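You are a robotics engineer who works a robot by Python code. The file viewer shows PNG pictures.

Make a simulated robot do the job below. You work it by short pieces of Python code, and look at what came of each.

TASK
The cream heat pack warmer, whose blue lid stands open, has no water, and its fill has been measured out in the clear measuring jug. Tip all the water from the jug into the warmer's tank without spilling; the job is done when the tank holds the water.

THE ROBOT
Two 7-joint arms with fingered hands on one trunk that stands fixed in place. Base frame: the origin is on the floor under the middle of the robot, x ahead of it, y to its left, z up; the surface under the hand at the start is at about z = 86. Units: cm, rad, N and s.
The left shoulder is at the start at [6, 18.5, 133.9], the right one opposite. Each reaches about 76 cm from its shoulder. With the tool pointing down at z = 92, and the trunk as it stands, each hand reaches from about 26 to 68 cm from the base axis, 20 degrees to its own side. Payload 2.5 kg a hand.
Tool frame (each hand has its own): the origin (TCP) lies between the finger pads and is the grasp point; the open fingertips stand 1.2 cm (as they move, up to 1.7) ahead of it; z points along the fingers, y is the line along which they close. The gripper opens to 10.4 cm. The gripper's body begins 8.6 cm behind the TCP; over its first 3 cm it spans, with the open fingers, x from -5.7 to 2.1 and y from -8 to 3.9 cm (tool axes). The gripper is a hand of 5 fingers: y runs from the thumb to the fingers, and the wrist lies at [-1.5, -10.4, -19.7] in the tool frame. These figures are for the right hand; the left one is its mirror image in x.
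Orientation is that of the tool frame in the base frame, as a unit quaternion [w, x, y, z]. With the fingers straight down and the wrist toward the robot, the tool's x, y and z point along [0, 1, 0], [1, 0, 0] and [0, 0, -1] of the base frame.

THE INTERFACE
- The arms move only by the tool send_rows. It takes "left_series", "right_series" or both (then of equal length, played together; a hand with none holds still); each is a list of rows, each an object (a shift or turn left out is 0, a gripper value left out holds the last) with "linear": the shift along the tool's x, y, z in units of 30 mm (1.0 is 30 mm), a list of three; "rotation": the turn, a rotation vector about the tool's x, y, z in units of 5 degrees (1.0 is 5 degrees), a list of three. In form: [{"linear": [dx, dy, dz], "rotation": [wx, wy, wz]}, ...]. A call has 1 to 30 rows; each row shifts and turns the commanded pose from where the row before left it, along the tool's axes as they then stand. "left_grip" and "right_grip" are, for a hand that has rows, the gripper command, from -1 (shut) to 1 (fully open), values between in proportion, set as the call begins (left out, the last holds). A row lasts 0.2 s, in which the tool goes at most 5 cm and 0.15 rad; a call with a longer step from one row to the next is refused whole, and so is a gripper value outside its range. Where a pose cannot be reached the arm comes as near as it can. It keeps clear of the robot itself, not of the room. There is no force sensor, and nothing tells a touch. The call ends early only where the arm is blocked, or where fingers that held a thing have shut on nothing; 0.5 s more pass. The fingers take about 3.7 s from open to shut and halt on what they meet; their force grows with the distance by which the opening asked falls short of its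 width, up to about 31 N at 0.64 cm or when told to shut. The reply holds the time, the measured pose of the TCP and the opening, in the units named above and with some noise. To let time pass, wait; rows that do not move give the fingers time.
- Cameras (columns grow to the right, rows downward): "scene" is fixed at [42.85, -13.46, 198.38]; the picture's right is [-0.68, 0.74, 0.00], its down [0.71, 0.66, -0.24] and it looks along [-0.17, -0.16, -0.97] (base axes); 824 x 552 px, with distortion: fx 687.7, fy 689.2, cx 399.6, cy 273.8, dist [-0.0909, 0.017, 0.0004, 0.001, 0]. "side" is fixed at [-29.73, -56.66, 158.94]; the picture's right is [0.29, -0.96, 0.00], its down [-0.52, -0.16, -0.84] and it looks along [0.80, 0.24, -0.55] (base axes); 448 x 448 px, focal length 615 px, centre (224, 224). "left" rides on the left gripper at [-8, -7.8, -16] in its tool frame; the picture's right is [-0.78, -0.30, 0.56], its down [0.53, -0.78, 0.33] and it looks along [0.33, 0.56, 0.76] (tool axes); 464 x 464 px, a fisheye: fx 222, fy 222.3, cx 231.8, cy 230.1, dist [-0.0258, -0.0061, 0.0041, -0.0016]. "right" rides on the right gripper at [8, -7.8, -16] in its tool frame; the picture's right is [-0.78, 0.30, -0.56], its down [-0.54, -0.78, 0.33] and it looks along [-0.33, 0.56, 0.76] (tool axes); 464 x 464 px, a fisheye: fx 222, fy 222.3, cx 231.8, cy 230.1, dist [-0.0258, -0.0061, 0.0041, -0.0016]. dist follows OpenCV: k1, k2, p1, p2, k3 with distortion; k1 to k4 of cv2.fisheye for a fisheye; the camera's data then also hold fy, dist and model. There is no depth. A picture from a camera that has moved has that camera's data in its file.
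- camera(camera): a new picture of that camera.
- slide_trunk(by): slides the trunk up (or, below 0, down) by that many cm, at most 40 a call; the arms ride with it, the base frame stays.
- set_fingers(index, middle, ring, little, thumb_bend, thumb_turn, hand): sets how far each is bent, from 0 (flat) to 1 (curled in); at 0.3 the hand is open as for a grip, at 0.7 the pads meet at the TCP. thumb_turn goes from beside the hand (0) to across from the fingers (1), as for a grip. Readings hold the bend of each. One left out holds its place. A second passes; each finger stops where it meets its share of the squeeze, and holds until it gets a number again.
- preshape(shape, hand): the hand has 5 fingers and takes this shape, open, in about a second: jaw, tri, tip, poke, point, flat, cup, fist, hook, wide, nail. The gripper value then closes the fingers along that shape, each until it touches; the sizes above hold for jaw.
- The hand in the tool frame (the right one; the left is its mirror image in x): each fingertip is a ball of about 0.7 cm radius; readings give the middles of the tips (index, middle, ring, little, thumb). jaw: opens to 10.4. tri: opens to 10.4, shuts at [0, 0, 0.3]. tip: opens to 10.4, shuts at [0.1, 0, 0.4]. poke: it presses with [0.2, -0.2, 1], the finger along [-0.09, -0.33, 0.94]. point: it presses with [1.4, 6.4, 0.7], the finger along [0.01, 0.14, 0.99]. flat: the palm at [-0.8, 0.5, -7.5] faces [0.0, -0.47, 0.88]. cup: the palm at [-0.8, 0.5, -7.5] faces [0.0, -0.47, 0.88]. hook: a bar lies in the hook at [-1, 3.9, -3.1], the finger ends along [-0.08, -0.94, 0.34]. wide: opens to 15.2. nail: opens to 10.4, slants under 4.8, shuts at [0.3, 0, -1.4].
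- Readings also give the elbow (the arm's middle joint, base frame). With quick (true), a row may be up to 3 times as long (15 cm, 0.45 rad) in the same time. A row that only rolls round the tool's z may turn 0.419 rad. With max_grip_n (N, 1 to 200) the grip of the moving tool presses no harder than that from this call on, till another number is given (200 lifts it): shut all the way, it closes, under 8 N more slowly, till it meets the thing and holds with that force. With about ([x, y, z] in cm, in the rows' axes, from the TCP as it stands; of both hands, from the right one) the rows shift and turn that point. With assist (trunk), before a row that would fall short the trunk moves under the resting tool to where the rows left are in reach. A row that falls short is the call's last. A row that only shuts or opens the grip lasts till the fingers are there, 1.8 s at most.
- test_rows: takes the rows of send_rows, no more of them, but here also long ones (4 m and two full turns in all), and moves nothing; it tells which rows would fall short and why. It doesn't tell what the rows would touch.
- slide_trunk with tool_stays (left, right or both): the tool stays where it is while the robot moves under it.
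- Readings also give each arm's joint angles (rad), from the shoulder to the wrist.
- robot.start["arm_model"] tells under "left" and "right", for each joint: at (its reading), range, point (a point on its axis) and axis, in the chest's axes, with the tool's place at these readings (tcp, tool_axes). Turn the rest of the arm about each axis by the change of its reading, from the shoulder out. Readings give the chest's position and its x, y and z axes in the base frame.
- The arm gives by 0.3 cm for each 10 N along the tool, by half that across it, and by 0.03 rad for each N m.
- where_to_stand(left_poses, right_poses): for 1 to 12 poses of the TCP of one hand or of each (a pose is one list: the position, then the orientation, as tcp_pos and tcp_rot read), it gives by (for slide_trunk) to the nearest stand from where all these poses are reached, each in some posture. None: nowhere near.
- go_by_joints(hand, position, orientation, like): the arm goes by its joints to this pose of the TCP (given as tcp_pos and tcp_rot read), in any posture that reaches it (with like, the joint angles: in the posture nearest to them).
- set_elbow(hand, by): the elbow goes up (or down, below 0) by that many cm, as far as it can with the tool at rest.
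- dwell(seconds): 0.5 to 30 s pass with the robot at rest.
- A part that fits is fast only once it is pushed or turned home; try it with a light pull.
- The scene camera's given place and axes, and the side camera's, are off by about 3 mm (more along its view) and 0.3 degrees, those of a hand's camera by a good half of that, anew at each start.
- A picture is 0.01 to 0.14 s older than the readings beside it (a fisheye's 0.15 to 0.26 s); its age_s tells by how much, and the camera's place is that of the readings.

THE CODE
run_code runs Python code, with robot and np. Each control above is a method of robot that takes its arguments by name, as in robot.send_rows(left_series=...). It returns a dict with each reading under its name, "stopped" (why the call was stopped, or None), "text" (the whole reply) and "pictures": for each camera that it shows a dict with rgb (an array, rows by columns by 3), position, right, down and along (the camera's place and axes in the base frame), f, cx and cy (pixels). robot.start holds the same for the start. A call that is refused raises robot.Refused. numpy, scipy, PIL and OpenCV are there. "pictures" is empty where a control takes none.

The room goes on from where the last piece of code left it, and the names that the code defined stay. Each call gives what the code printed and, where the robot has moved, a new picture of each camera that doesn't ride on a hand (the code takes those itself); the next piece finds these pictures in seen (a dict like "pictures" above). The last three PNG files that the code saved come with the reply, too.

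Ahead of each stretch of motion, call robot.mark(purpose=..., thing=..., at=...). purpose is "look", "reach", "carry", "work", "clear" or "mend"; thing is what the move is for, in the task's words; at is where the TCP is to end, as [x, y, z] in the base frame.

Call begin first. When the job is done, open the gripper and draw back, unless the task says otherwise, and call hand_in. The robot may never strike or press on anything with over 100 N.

Request:
begin()

```text
The code runs in /workdir/runs/start0.
t: 0.0
left_tcp_pos: [52.93, -4.87, 130.79]
left_tcp_rot: [0.0, 0.707, 0.708, 0.0]
left_gripper_width: 10.36
left_shape: jaw
left_bend: [0.3, 0.3, 0.3, 0.3, 0.3, 0.97]
left_fingertips: [[-0.63, 5.81, 0.31], [1.11, 5.94, 0.47], [2.83, 5.99, 0.03], [4.33, 5.72, -1.94], [-0.03, -5.9, 0.23]]
left_joint angles: [1.452, -0.185, -0.634, 1.223, 0.36, -1.969, 0.723]
left_elbow: [32.35, 12.41, 132.34]
right_tcp_pos: [26.64, -40.87, 131.42]
right_tcp_rot: [0.001, 0.707, 0.707, 0.0]
right_gripper_width: 10.36
right_shape: jaw
right_bend: [0.3, 0.3, 0.3, 0.3, 0.3, 0.97]
right_fingertips: [[0.63, 5.82, 0.29], [-1.1, 5.88, 0.48], [-2.83, 5.91, 0.0], [-4.28, 5.76, -1.85], [0.0, -5.87, 0.24]]
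right_joint angles: [-0.358, 1.271, 1.438, 2.04, 1.613, -2.011, 0.19]
right_elbow: [4.12, -44.85, 128.31]
trunk travel left (down, up): [-73.4, 20.6]
chest position: [-0.01, 0.1, 133.87]
chest axes: [[1.0, 0.0, 0.0], [0.0, 1.0, 0.0], [0.0, 0.0, 1.0]]
at 0 s; pictures: scene, side
```

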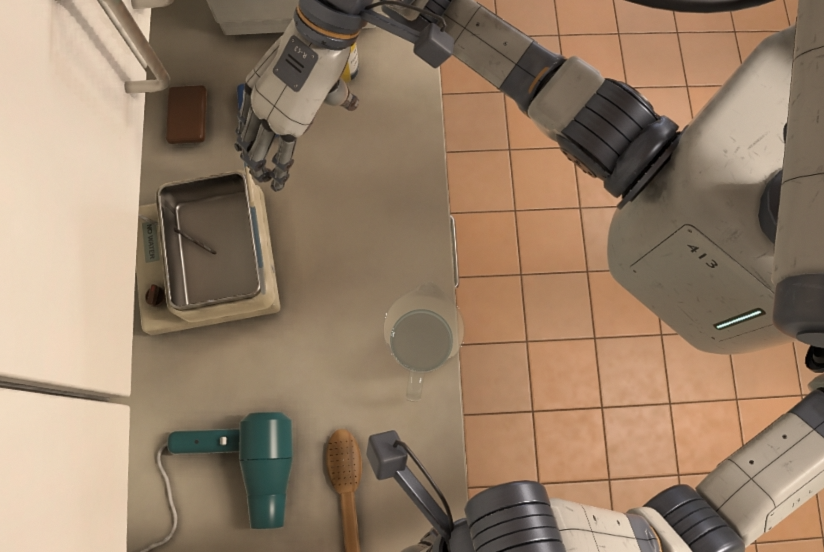

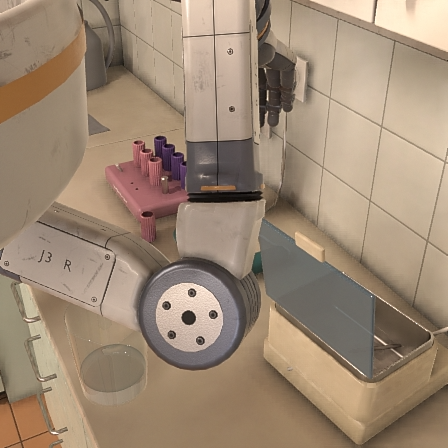

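```python
from PIL import Image
import cv2, json
print(robot.start.keys())
print(robot.start["arm_model"])
P={}
for c in ["scene","side","left","right"]:
    r=robot.camera(camera=c)
    P[c]=r["pictures"][c]
    print(c,{k:v for k,v in P[c].items() if k!='rgb'})
    Image.fromarray(P[c]['rgb']).save(f"{c}0.png")
def crop(pic,box,s,name):
    im=Image.fromarray(pic['rgb'] if isinstance(pic,dict) else pic).crop(box)
    im=im.resize((int(im.width*s),int(im.height*s)),Image.LANCZOS); im.save(name)
crop(P['left'],(0,0,464,464),2,'a.png')
crop(P['right'],(0,0,464,464),2,'b.png')
crop(P['scene'],(360,260,490,420),6,'c.png')
```

```text
dict_keys(['stopped', 'text', 't', 'left_tcp_pos', 'left_tcp_rot', 'left_gripper_width', 'left_shape', 'left_bend', 'left_fingertips', 'left_joint angles', 'left_elbow', 'right_tcp_pos', 'right_tcp_rot', 'right_gripper_width', 'right_shape', 'right_bend', 'right_fingertips', 'right_joint angles', 'right_elbow', 'trunk travel left (down, up)', 'chest position', 'chest axes', 'pictures', 'arm_model'])
{'left': {'at': [1.45281, -0.18535, -0.63338, 1.224, 0.35971, -1.96908, 0.72292], 'range': [[-1.15192, 2.96706], [-0.40143, 2.56563], [-2.56563, 2.56563], [0.03491, 2.51327], [-2.86234, 2.86234], [-2.00713, 2.00713], [-3.00197, 3.00197]], 'point': [[6.0, 12.62, 0.0], [6.0, 18.5, 0.0], [13.9, 17.01, -0.94], [32.32, 12.36, -1.5], [36.82, 7.34, 3.77], [42.46, -3.44, 16.6], [45.77, -3.44, 12.21]], 'axis': [[0.0, -1.0, 0.0], [0.1177, 0.0, 0.9931], [-0.976, 0.1843, 0.1156], [-0.2172, -0.7923, -0.5702], [-0.319, 0.6097, -0.7256], [-0.528, -0.7501, -0.3982], [-0.6017, -0.0004, 0.7987]], 'slides': [False, False, False, False, False, False, False], 'tcp': [52.91, -4.94, -3.13], 'tool_axes': [[-0.0006, 1.0, 0.0001], [1.0, 0.0006, -0.0001], [-0.0001, 0.0001, -1.0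]]}, 'right': {'at': [-0.35779, 1.2713, 1.4378, 2.04081, 1.61338, -2.0101, 0.19094], 'range': [[-1.15192, 2.96706], [-0.40143, 2.56563], [-2.56563, 2.56563], [0.03491, 2.51327], [-2.86234, 2.86234], [-2.00713, 2.00713], [-3.00197, 3.00197]], 'point': [[6.0, -12.62, 0.0], [6.0, -18.5, 0.0], [5.16, -26.24, -2.24], [4.12, -44.88, -5.78], [8.12, -45.42, 1.76], [16.13, -42.38, 17.23], [19.44, -42.38, 12.84]], 'axis': [[0.0, -1.0, 0.0], [-0.9367, 0.0, 0.3501], [-0.1033, -0.9555, -0.2764], [-0.8841, -0.0391, 0.4657], [0.4532, 0.1719, 0.8747], [0.1518, -0.9818, 0.1143], [0.6023, 0.0002, -0.7983]], 'slides': [False, False, False, False, False, False, False], 'tcp': [26.59, -40.88, -2.49], 'tool_axes': [[-0.0003, 1.0, 0.0001], [1.0, 0.0003, 0.0006], [0.0006, 0.0001, -1.0]]}}
scene {'position': array([ 42.85, -13.46, 198.38]), 'right': array([-0.6778,  0.7353,  0.    ]), 'down': array([ 0.7143,  0.6584, -0.2372]), 'along': array([-0.1744, -0.1607, -0.9715]), 'f': 687.7, 'cx': 399.6, 'cy': 273.8, 'fy': 689.2, 'dist': array([-0.0909,  0.017 ,  0.0004,  0.001 ,  0.    ]), 'model': 'radial', 'age_s': 0.083}
side {'position': array([-29.73, -56.66, 158.94]), 'right': array([ 0.2893, -0.9572,  0.    ]), 'down': array([-0.5218, -0.1577, -0.8384]), 'along': array([ 0.8025,  0.2425, -0.5451]), 'f': 615.4, 'cx': 224.0, 'cy': 224.0, 'age_s': 0.107}
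left {'position': array([ 45.27, -12.98, 146.81]), 'right': array([-0.296 , -0.7754, -0.5577]), 'down': array([-0.7771,  0.535 , -0.3315]), 'along': array([ 0.5554,  0.3353, -0.761 ]), 'f': 222.0, 'cx': 231.8, 'cy': 230.1, 'fy': 222.3, 'dist': array([-0.0258, -0.0061,  0.0041, -0.0016]), 'model': 'fisheye', 'age_s': 0.187}
right {'position': array([ 18.84, -32.95, 147.3 ]), 'right': array([ 0.2972, -0.7769,  0.555 ]), 'down': array([-0.7771, -0.5346, -0.3323]), 'along': array([ 0.5549, -0.3325, -0.7625]), 'f': 222.0, 'cx': 231.8, 'cy': 230.1, 'fy': 222.3, 'dist': array([-0.0258, -0.0061,  0.0041, -0.0016]), 'model': 'fisheye', 'age_s': 0.199}
at 0 s; pictures: a.png, b.png, c.png
```

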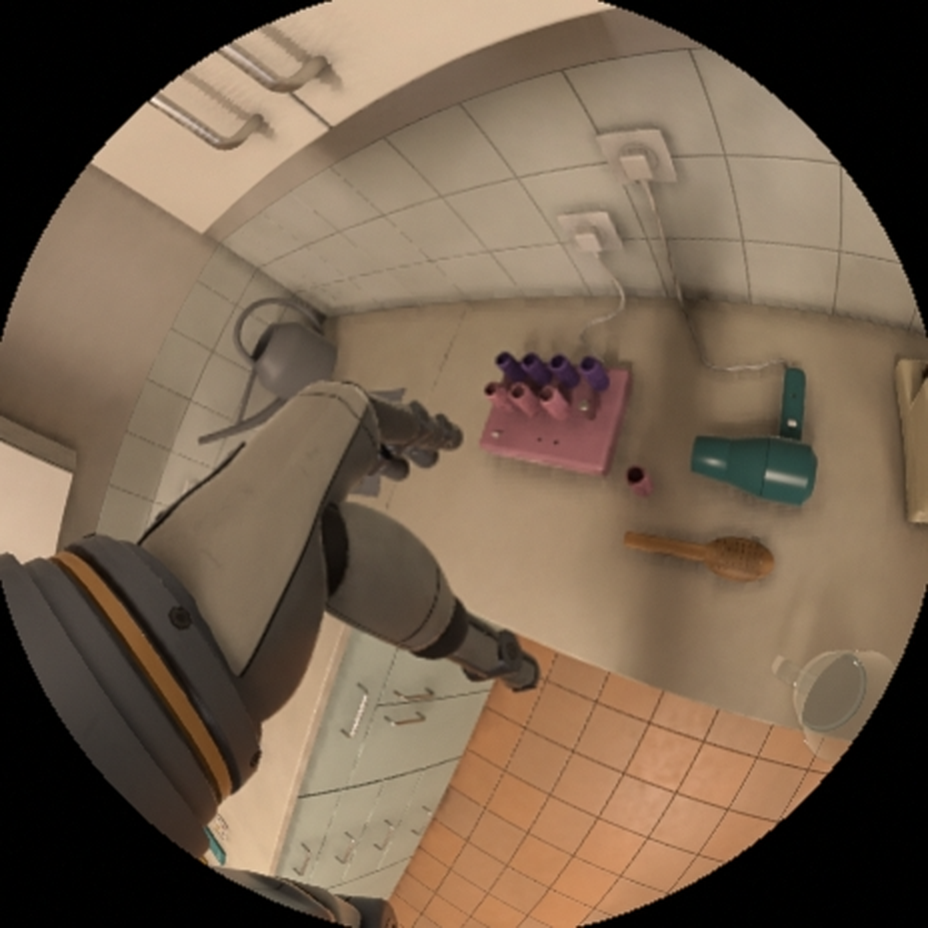

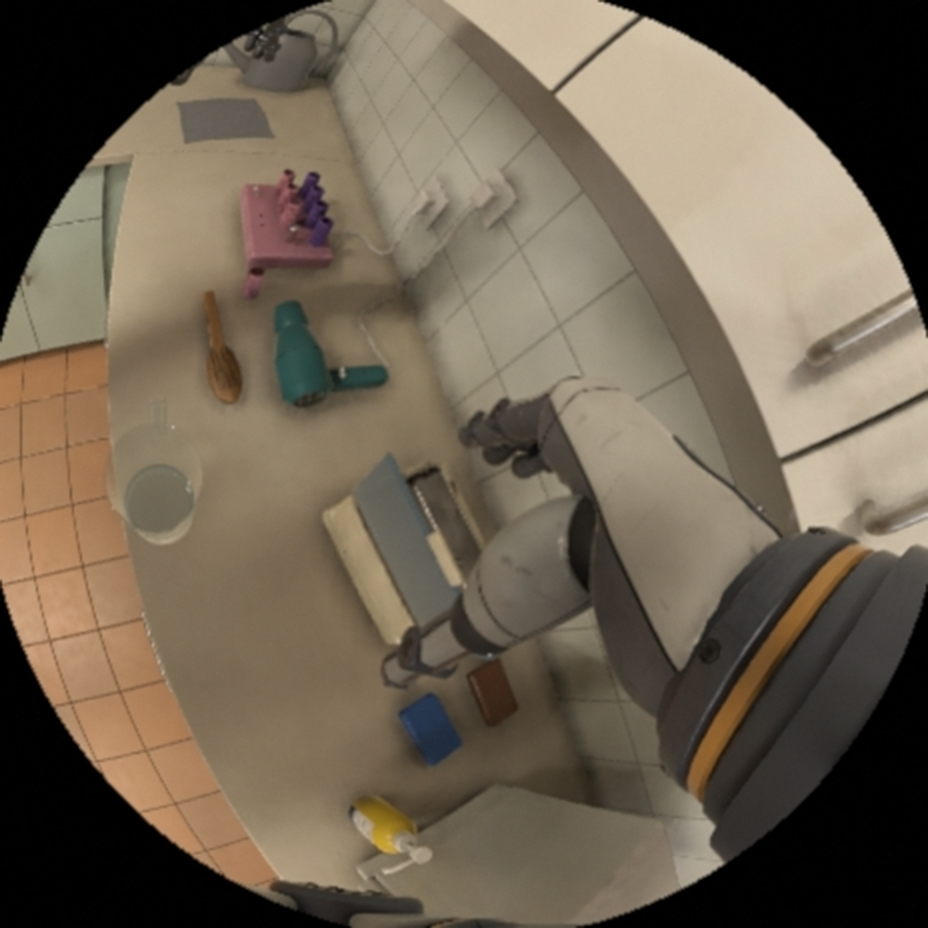

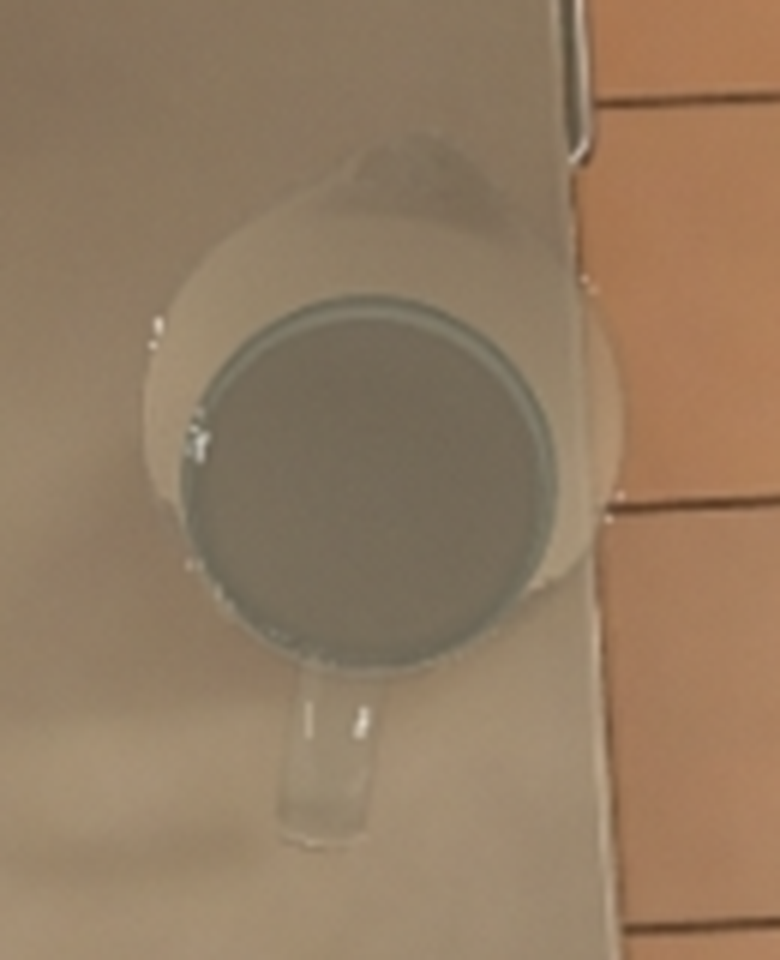

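```python
def avg(c,n=8):
    a=[]
    for i in range(n):
        p=robot.camera(camera=c)["pictures"][c]; a.append(p['rgb'].astype(float))
    p=dict(p); p['rgb']=np.mean(a,0).round().astype(np.uint8); return p
for c in P: P[c]=avg(c)
crop(P['scene'],(120,150,300,350),5,'a.png')
crop(P['side'],(30,270,190,430),6,'b.png')
crop(P['side'],(240,200,448,448),4,'c.png')
```

```text
at 0 s; pictures: a.png, b.png, c.png
```

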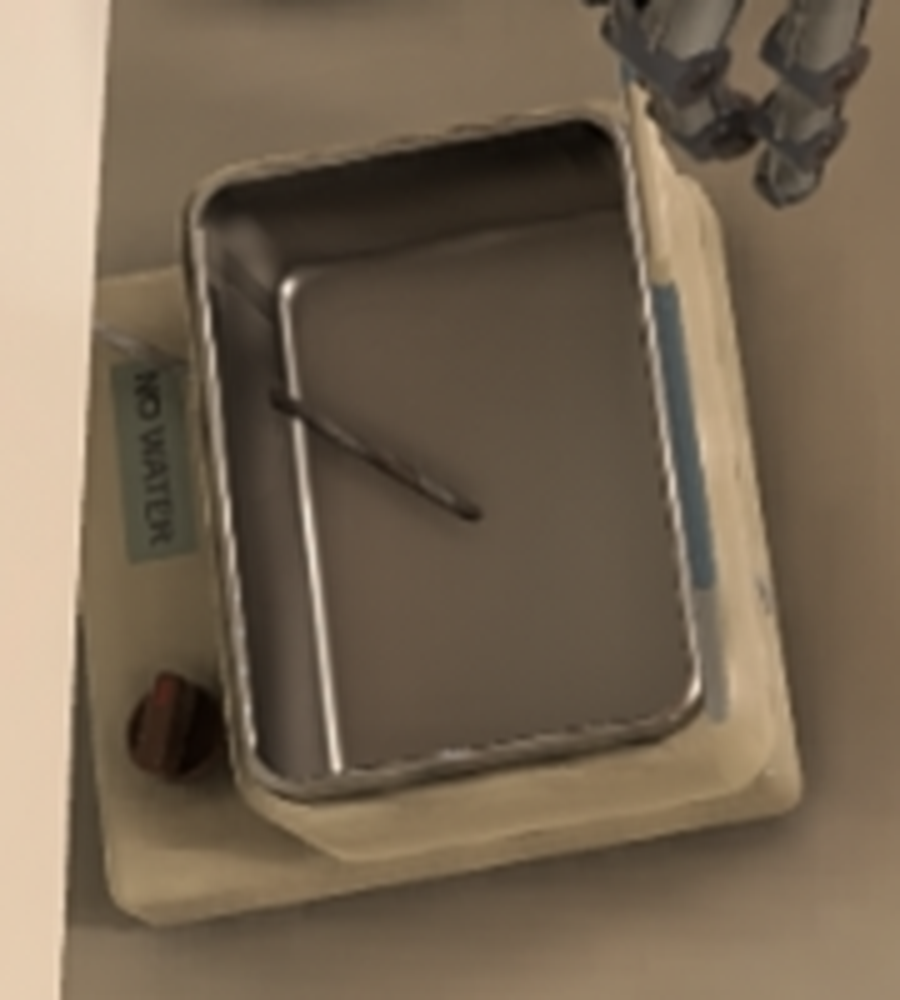

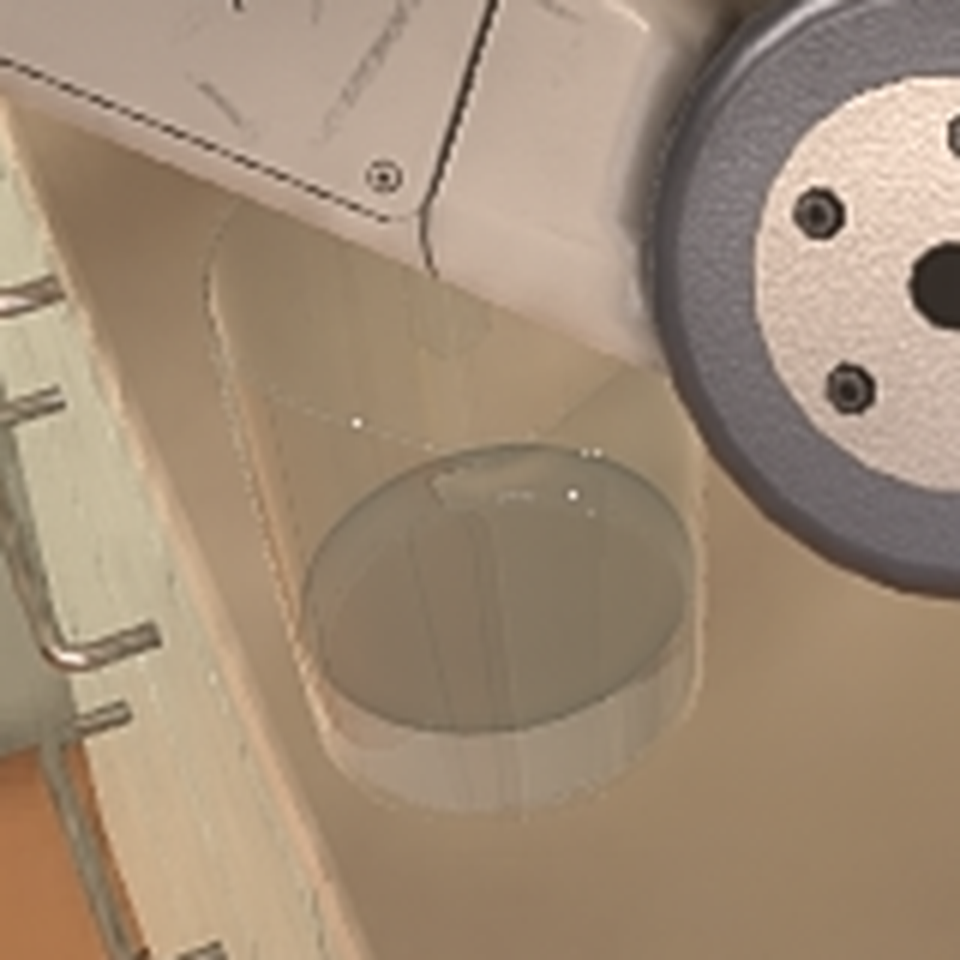

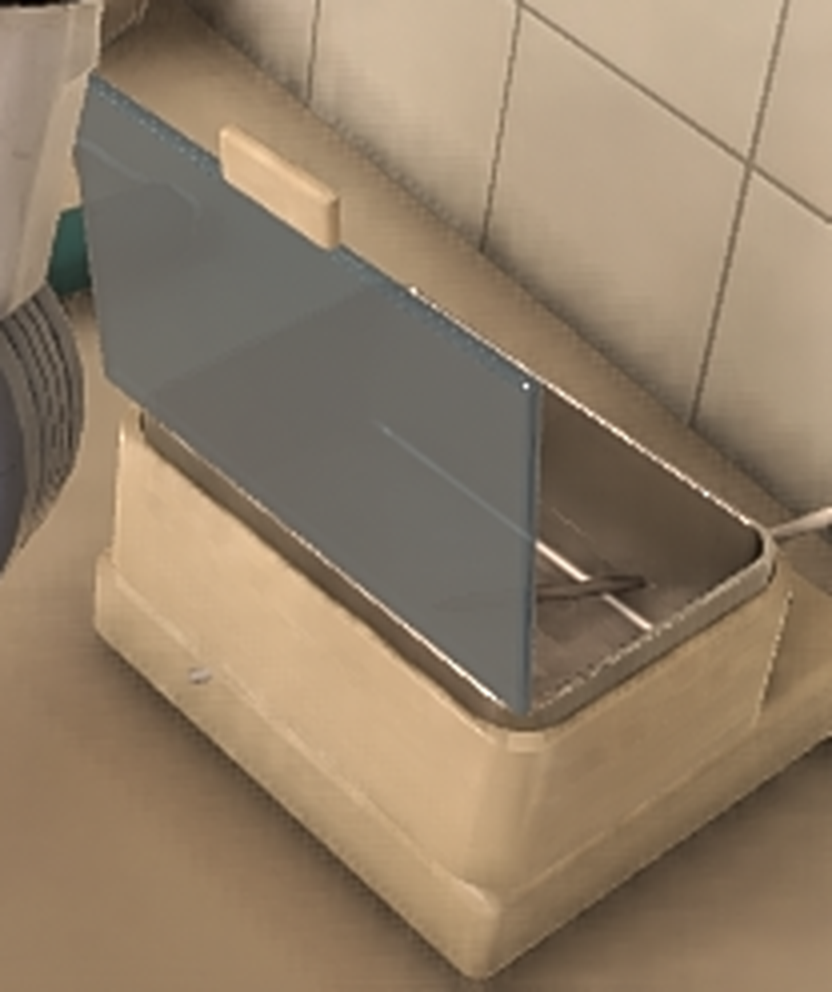

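```python
from scipy.spatial.transform import Rotation as Rot
from scipy.optimize import least_squares
np.set_printoptions(precision=2,suppress=True,linewidth=150)
def KM(p): return np.array([[p['f'],0,p['cx']],[0,p.get('fy',p['f']),p['cy']],[0,0,1.]])
def CR(p): return np.array([p['right'],p['down'],p['along']],float)
def ray(p,uv):
    uv=np.array(uv,float).reshape(-1,1,2)
    if p.get('model')=='fisheye': n=cv2.fisheye.undistortPoints(uv,KM(p),np.array(p['dist'],float))
    else: n=cv2.undistortPoints(uv,KM(p),np.array(p.get('dist',np.zeros(5)),float))
    n=n.reshape(2); d=np.array([n[0],n[1],1])@CR(p); return np.array(p['position'],float),d/np.linalg.norm(d)
def proj(p,X):
    X=np.array(X,float).reshape(-1,3); c=(X-p['position'])@CR(p).T
    if p.get('model')=='fisheye':
        r=np.hypot(c[:,0],c[:,1]); th=np.arctan2(r,c[:,2]); k=p['dist']
        td=th*(1+k[0]*th**2+k[1]*th**4+k[2]*th**6+k[3]*th**8)
        s=td/np.maximum(r,1e-9)
        return np.stack([p['f']*c[:,0]*s+p['cx'],p['fy']*c[:,1]*s+p['cy']],1)
    return cv2.projectPoints(c,np.zeros(3),np.zeros(3),KM(p),np.array(p.get('dist',np.zeros(5)),float))[0].reshape(-1,2)
def onz(p,uv,z):
    o,d=ray(p,uv); return o+d*(z-o[2])/d[2]
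def tri(*obs):
    A=np.zeros((3,3));b=np.zeros(3);R=[]
    for p,uv in obs:
        o,d=ray(p,uv);M=np.eye(3)-np.outer(d,d);A+=M;b+=M@o;R.append((o,M))
    X=np.linalg.solve(A,b); return X,[round(float(np.linalg.norm(M@(X-o))),2) for o,M in R]
sc=lambda x,y:(120+(x+.5)/5-.5,150+(y+.5)/5-.5)
sd=lambda x,y:(240+(x+.5)/4-.5,200+(y+.5)/4-.5)
S,D=P['scene'],P['side']
print('rim far right corner',tri((S,sc(197,190)),(D,sd(769,548))))
print('rim near right corner',tri((S,sc(610,120)),(D,sd(520,716))))
print('rim near left corner',tri((S,sc(692,712)),(D,sd(143,415))))
print('base near left top',tri((S,sc(798,790)),(D,sd(97,560))))
print('lid top right',tri((S,sc(622,62)),(D,sd(533,385))))
print('lid top left',tri((S,sc(707,588)),(D,sd(95,78))))
print('tab left',tri((S,sc(662,250)),(D,sd(225,128))))
for uv in [(442,80),(453,300),(466,480)]: print('edge',onz(S,uv,86))
crop(P['right'],(40,180,130,290),9,'a.png')
crop(P['left'],(370,305,464,395),9,'b.png')
crop(P['scene'],(370,270,480,410),7,'c.png')
```

```text
rim far right corner (array([ 40.14, -66.53,  98.59]), [0.43, 0.43])
rim near right corner (array([ 29.74, -58.8 ,  98.39]), [0.27, 0.27])
rim near left corner (array([ 41.2 , -43.57,  98.04]), [0.21, 0.21])
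base near left top (array([ 40.69, -41.85,  90.45]), [0.13, 0.13])
lid top right (array([ 30.31, -55.99, 110.54]), [1.39, 1.39])
lid top left (array([ 39.09, -41.21, 113.91]), [0.23, 0.23])
tab left (array([ 33.67, -47.02, 116.62]), [0.22, 0.22])
edge [ -9.21 -50.95  86.  ]
edge [ 19.94 -22.46  86.  ]
edge [40.18 -1.66 86.  ]
at 0 s; pictures: a.png, b.png, c.png
```

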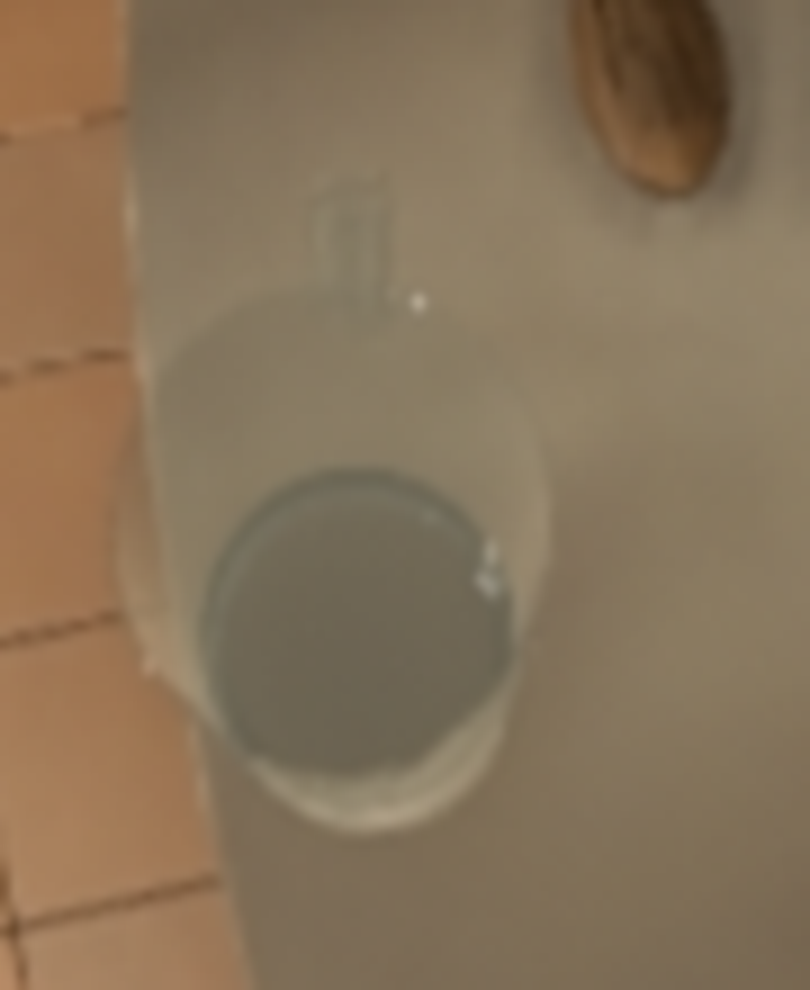

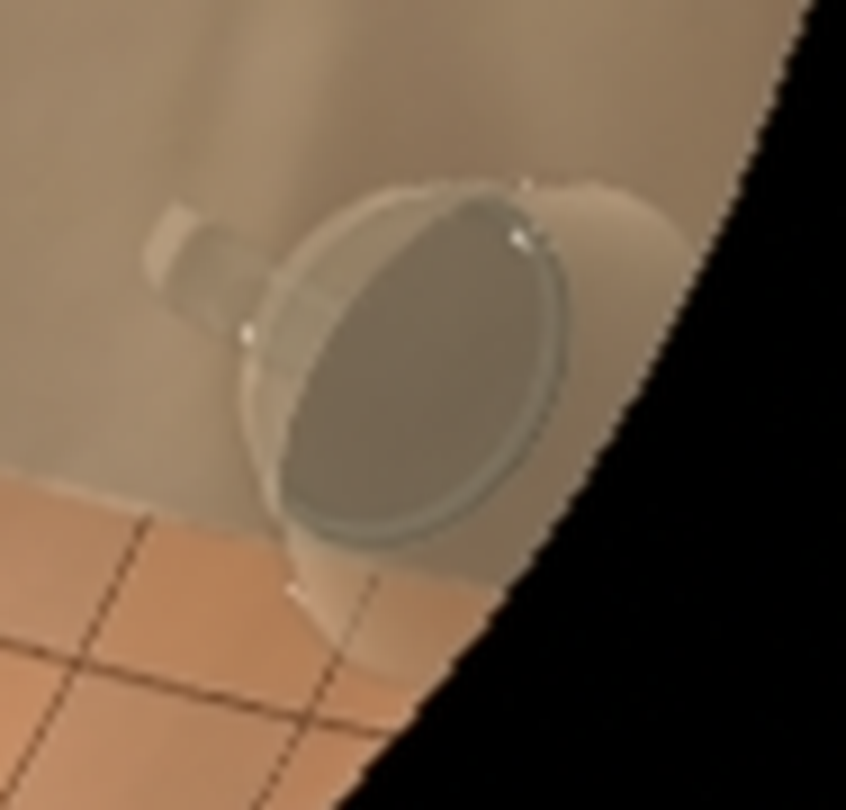

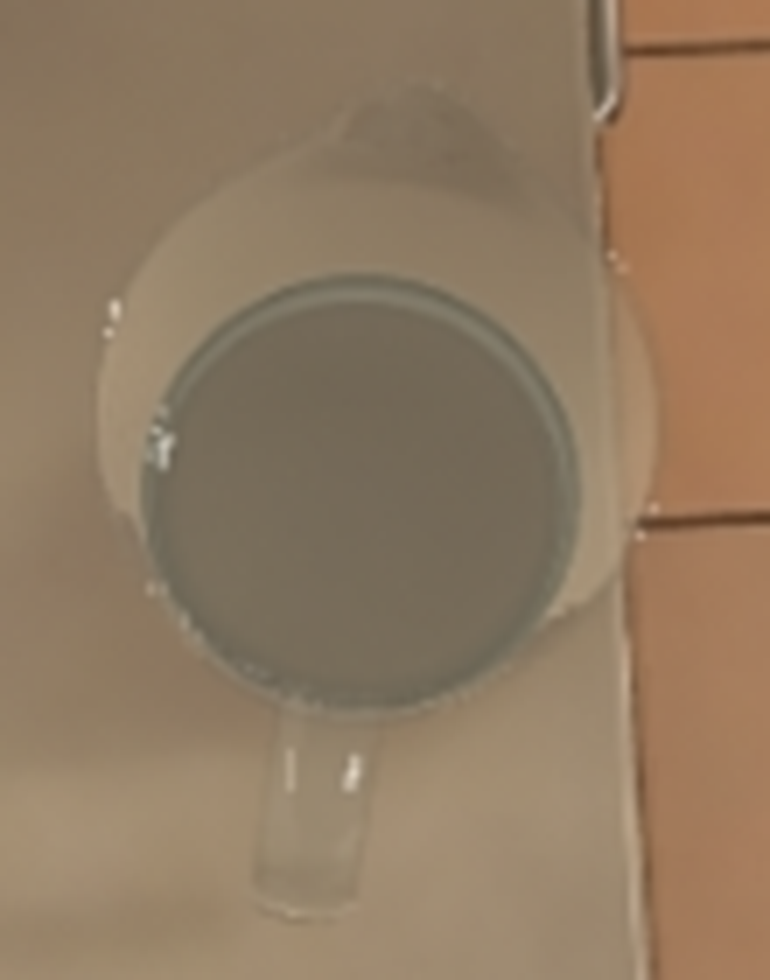

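```python
def mk(x0,y0,s): return lambda x,y:(x0+(x+.5)/s-.5,y0+(y+.5)/s-.5)
fS=mk(370,270,7); fD=mk(30,270,6); fR=mk(40,180,9); fL=mk(370,305,9)
L0,R0=P['left'],P['right']
def fitc(obs,x0):
    def res(x):
        return [np.linalg.norm(onz(p,uv,x[2])[:2]-x[:2])-x[3] for p,uv in obs]
    r=least_squares(res,x0); return r.x,r.fun
water=[(S,fS(*q)) for q in [(360,273),(142,490),(580,495),(360,712),(205,340),(515,335),(520,645)]]+[(D,fD(*q)) for q in [(302,620),(525,443),(695,570),(480,733),(380,485),(630,685),(650,487),(360,708)]]+[(R0,fR(*q)) for q in [(355,467),(200,630),(516,635),(245,520),(470,520)]]+[(L0,fL(*q)) for q in [(568,320),(360,548),(500,470),(535,220)]]
print(fitc(water,[27,-22,90,5]))
rim=[(S,fS(*q)) for q in [(98,410),(657,410),(175,230),(620,270),(590,600),(125,520),(635,530)]]+[(R0,fR(*q)) for q in [(115,520),(552,500),(310,287),(190,345),(500,365),(150,670)]]+[(L0,fL(*q)) for q in [(590,185),(690,250),(290,470),(350,320),(300,590),(380,675),(470,205)]]+[(D,fD(*q)) for q in [(207,280),(240,210)]]
print(fitc(rim,[27,-22,100,6]))
base=[(D,fD(*q)) for q in [(510,815),(340,760),(700,700),(420,805),(620,780)]]+[(R0,fR(*q)) for q in [(370,832),(280,795),(480,775)]]+[(L0,fL(*q)) for q in [(243,390),(300,245),(420,185)]]+[(S,fS(*q)) for q in [(360,720)]]
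print(fitc(base,[27,-22,86,5]))
print('spout',tri((S,fS(418,82)),(D,fD(470,500))))
print('handle end',tri((S,fS(305,915)),(R0,fR(350,185)),(L0,fL(160,230))))
def enh(pic,box,s,name,sig=6,g=5):
    a=np.array(Image.fromarray(pic['rgb']).crop(box)).astype(np.float32)
    b=cv2.GaussianBlur(a,(0,0),sig); e=np.clip(128+(a-b)*g,0,255).astype(np.uint8)
    im=Image.fromarray(e); im.resize((int(im.width*s),int(im.height*s)),Image.BICUBIC).save(name)
enh(P['right'],(40,180,130,290),9,'a.png')
enh(P['left'],(370,305,464,395),9,'b.png')
enh(P['side'],(30,270,190,430),6,'c.png')
```

```text
(array([ 29.02, -21.29,  89.85,   4.9 ]), array([ 0.39,  0.26, -0.11, -0.17,  0.37,  0.21, -0.23,  0.02,  0.14,  0.01, -0.02,  0.15,  0.09, -0.08,  0.04, -0.01,  0.35, -0.28,  0.17, -0.25,
       -0.3 , -0.07, -0.77,  0.1 ]))
(array([ 29.04, -21.3 , 100.41,   5.81]), array([ 0.11, -0.2 ,  0.21,  0.11, -0.38, -0.16, -0.31,  0.12, -0.32,  0.05,  0.14, -0.19,  0.27,  0.04, -0.15,  0.11,  0.21,  0.01, -0.1 ,  0.28,
        0.03,  0.13]))
(array([ 29.09, -21.32,  87.02,   5.06]), array([-0.  , -0.02,  0.06, -0.1 ,  0.02,  0.13,  0.12, -0.24,  0.13,  0.34,  0.02, -0.45]))
spout (array([ 22.77, -25.27, 100.03]), [0.57, 0.57])
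handle end (array([ 37.63, -15.55,  96.66]), [0.6, 0.57, 0.73])
at 0 s; pictures: a.png, b.png, c.png
```

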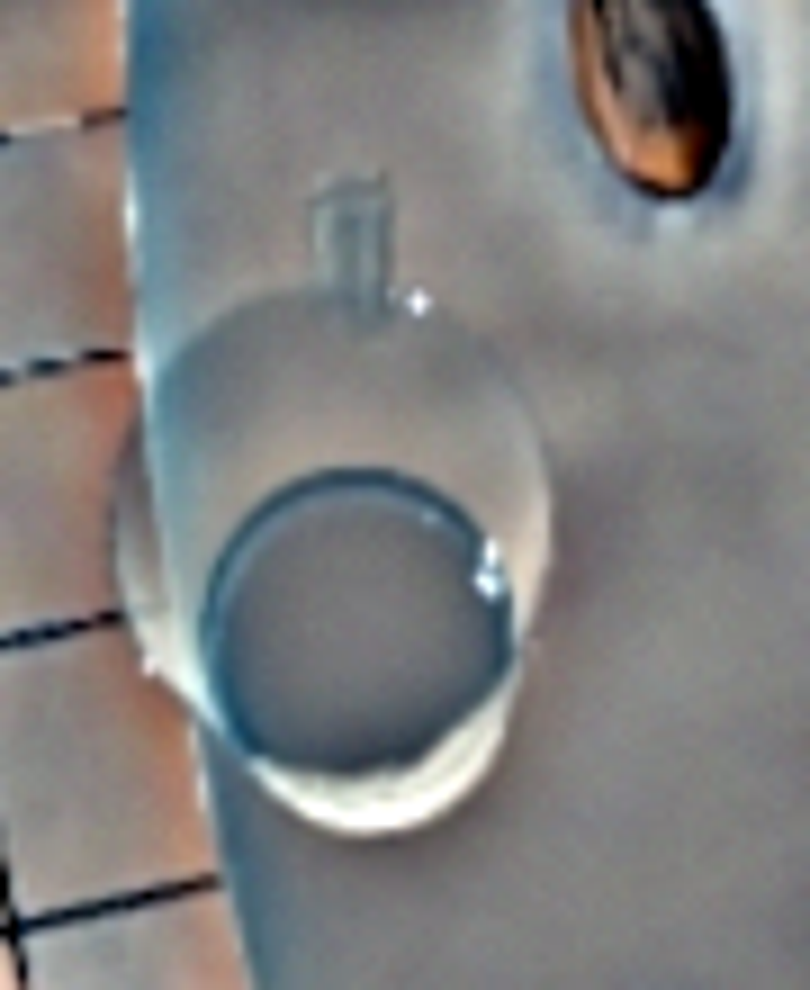

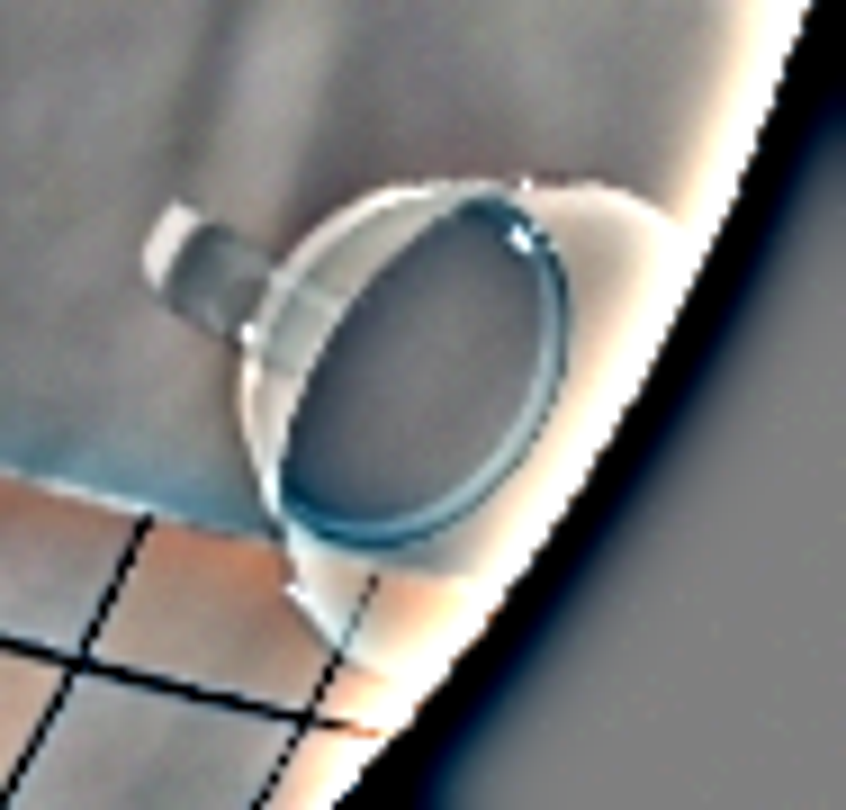

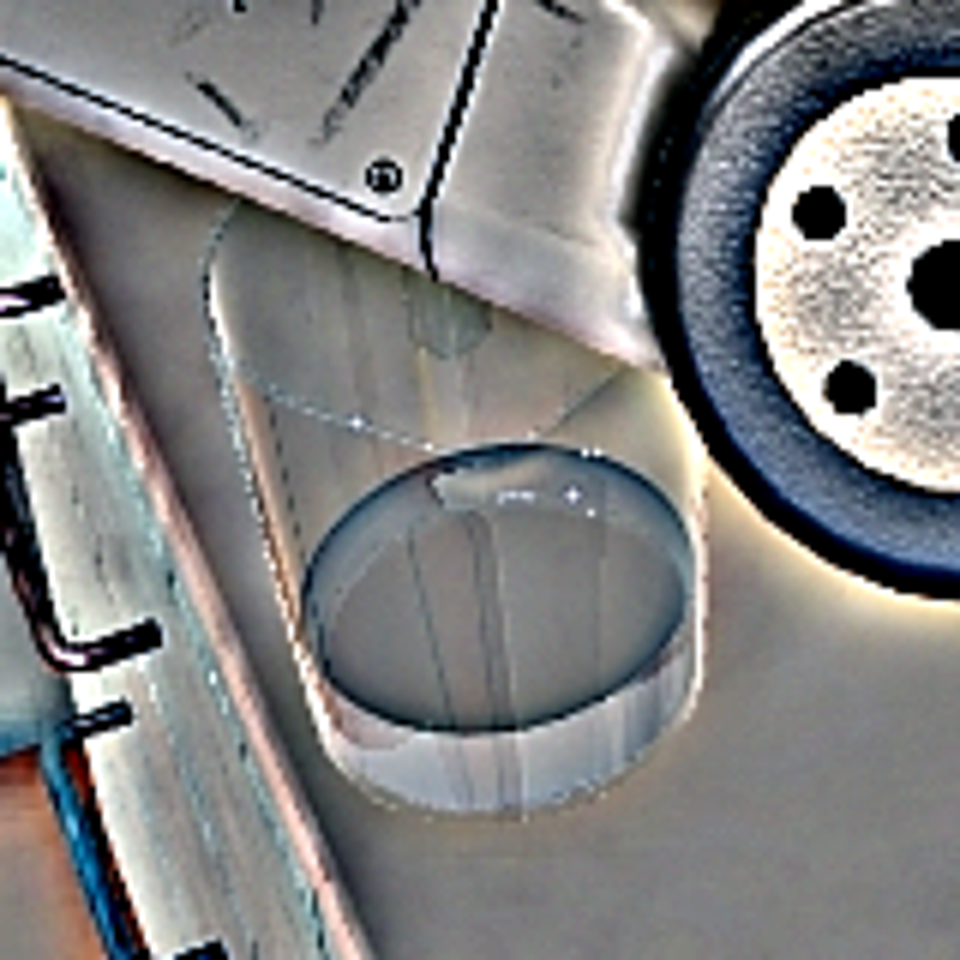

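```python
AM=robot.start['arm_model']
def fk(q,hand='right',chest=np.array([0,0,133.9])):
    m=AM[hand]; R=np.eye(3); t=np.zeros(3); pts=[]
    for i in range(7):
        p=np.array(m['point'][i]); a=np.array(m['axis'][i]); a=a/np.linalg.norm(a)
        pts.append(R@p+t+chest)
        Ri=Rot.from_rotvec(a*(q[i]-m['at'][i])).as_matrix()
        t=t+R@(p-Ri@p); R=R@Ri
    return R@np.array(m['tcp'])+t+chest, R@np.array(m['tool_axes']).T, np.array(pts)
def quat(R):
    q=Rot.from_matrix(R).as_quat(); return [float(q[3]),float(q[0]),float(q[1]),float(q[2])]
def mat(q): return Rot.from_quat([q[1],q[2],q[3],q[0]]).as_matrix()
def az(d): d=np.radians(d); return np.array([np.cos(d),np.sin(d),0])
UP=np.array([0,0,1.])
def Rg(phi,pitch=0):
    z=az(phi); x=UP; y=np.cross(z,x); R=np.stack([x,y,z],1)
    return R@Rot.from_rotvec([0,-np.radians(pitch),0]).as_matrix()
JC=np.array([29.05,-21.3,0])
for phi in [-40,-25,-15,-5,5,15]:
    for pitch in [0,15,30]:
        R=Rg(phi,pitch); out=[]
        for back in [0,3,7]:
            p=JC+[0,0,93.5]+R[:,2]*(1.5-back)
            try:
                r=robot.where_to_stand(right_poses=[list(map(float,p))+quat(R)]); out.append(r.get('by'))
            except robot.Refused as e: out.append(str(e))
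        print(phi,pitch,out,JC+[0,0,93.5]+R@[-1.5,-10.4,-18.2])
print(r['text'])
crop(P['side'],(0,0,448,448),2.2,'a.png')
crop(P['scene'],(0,0,824,552),1.7,'b.png')
```

```text
-40 0 [-20.0, -30.0, None] [21.79 -1.63 92.  ]
-40 15 [-20.0, -20.0, -10.0] [21.97 -1.78 96.76]
-40 30 [-20.0, 0.0, -10.0] [ 23.09  -2.72 101.3 ]
-25 0 [-10.0, None, None] [16.95 -4.18 92.  ]
-25 15 [-10.0, None, None] [17.16 -4.28 96.76]
-25 30 [-20.0, None, 0.0] [ 18.48  -4.9  101.3 ]
-15 0 [-10.0, -10.0, -10.0] [14.16 -6.54 92.  ]
-15 15 [0.0, 0.0, 0.0] [14.39 -6.6  96.76]
-15 30 [0.0, 0.0, 10.0] [ 15.79  -6.98 101.3 ]
-5 0 [-10.0, -10.0, -10.0] [11.83 -9.35 92.  ]
-5 15 [0.0, 0.0, 0.0] [12.06 -9.37 96.76]
-5 30 [0.0, 0.0, 0.0] [ 13.51  -9.5  101.3 ]
5 0 [0.0, 0.0, 0.0] [ 10.01 -12.53  92.  ]
5 15 [0.0, 0.0, 0.0] [ 10.24 -12.51  96.76]
5 30 [0.0, 0.0, 0.0] [ 11.69 -12.38 101.3 ]
15 0 [0.0, 0.0, 0.0] [  8.78 -15.96  92.  ]
15 15 [0.0, 0.0, 0.0] [  9.   -15.9   96.76]
15 30 [0.0, 0.0, 0.0] [ 10.41 -15.53 101.3 ]
by: 0.0
at 0 s; pictures: scene, side, a.png, b.png
```

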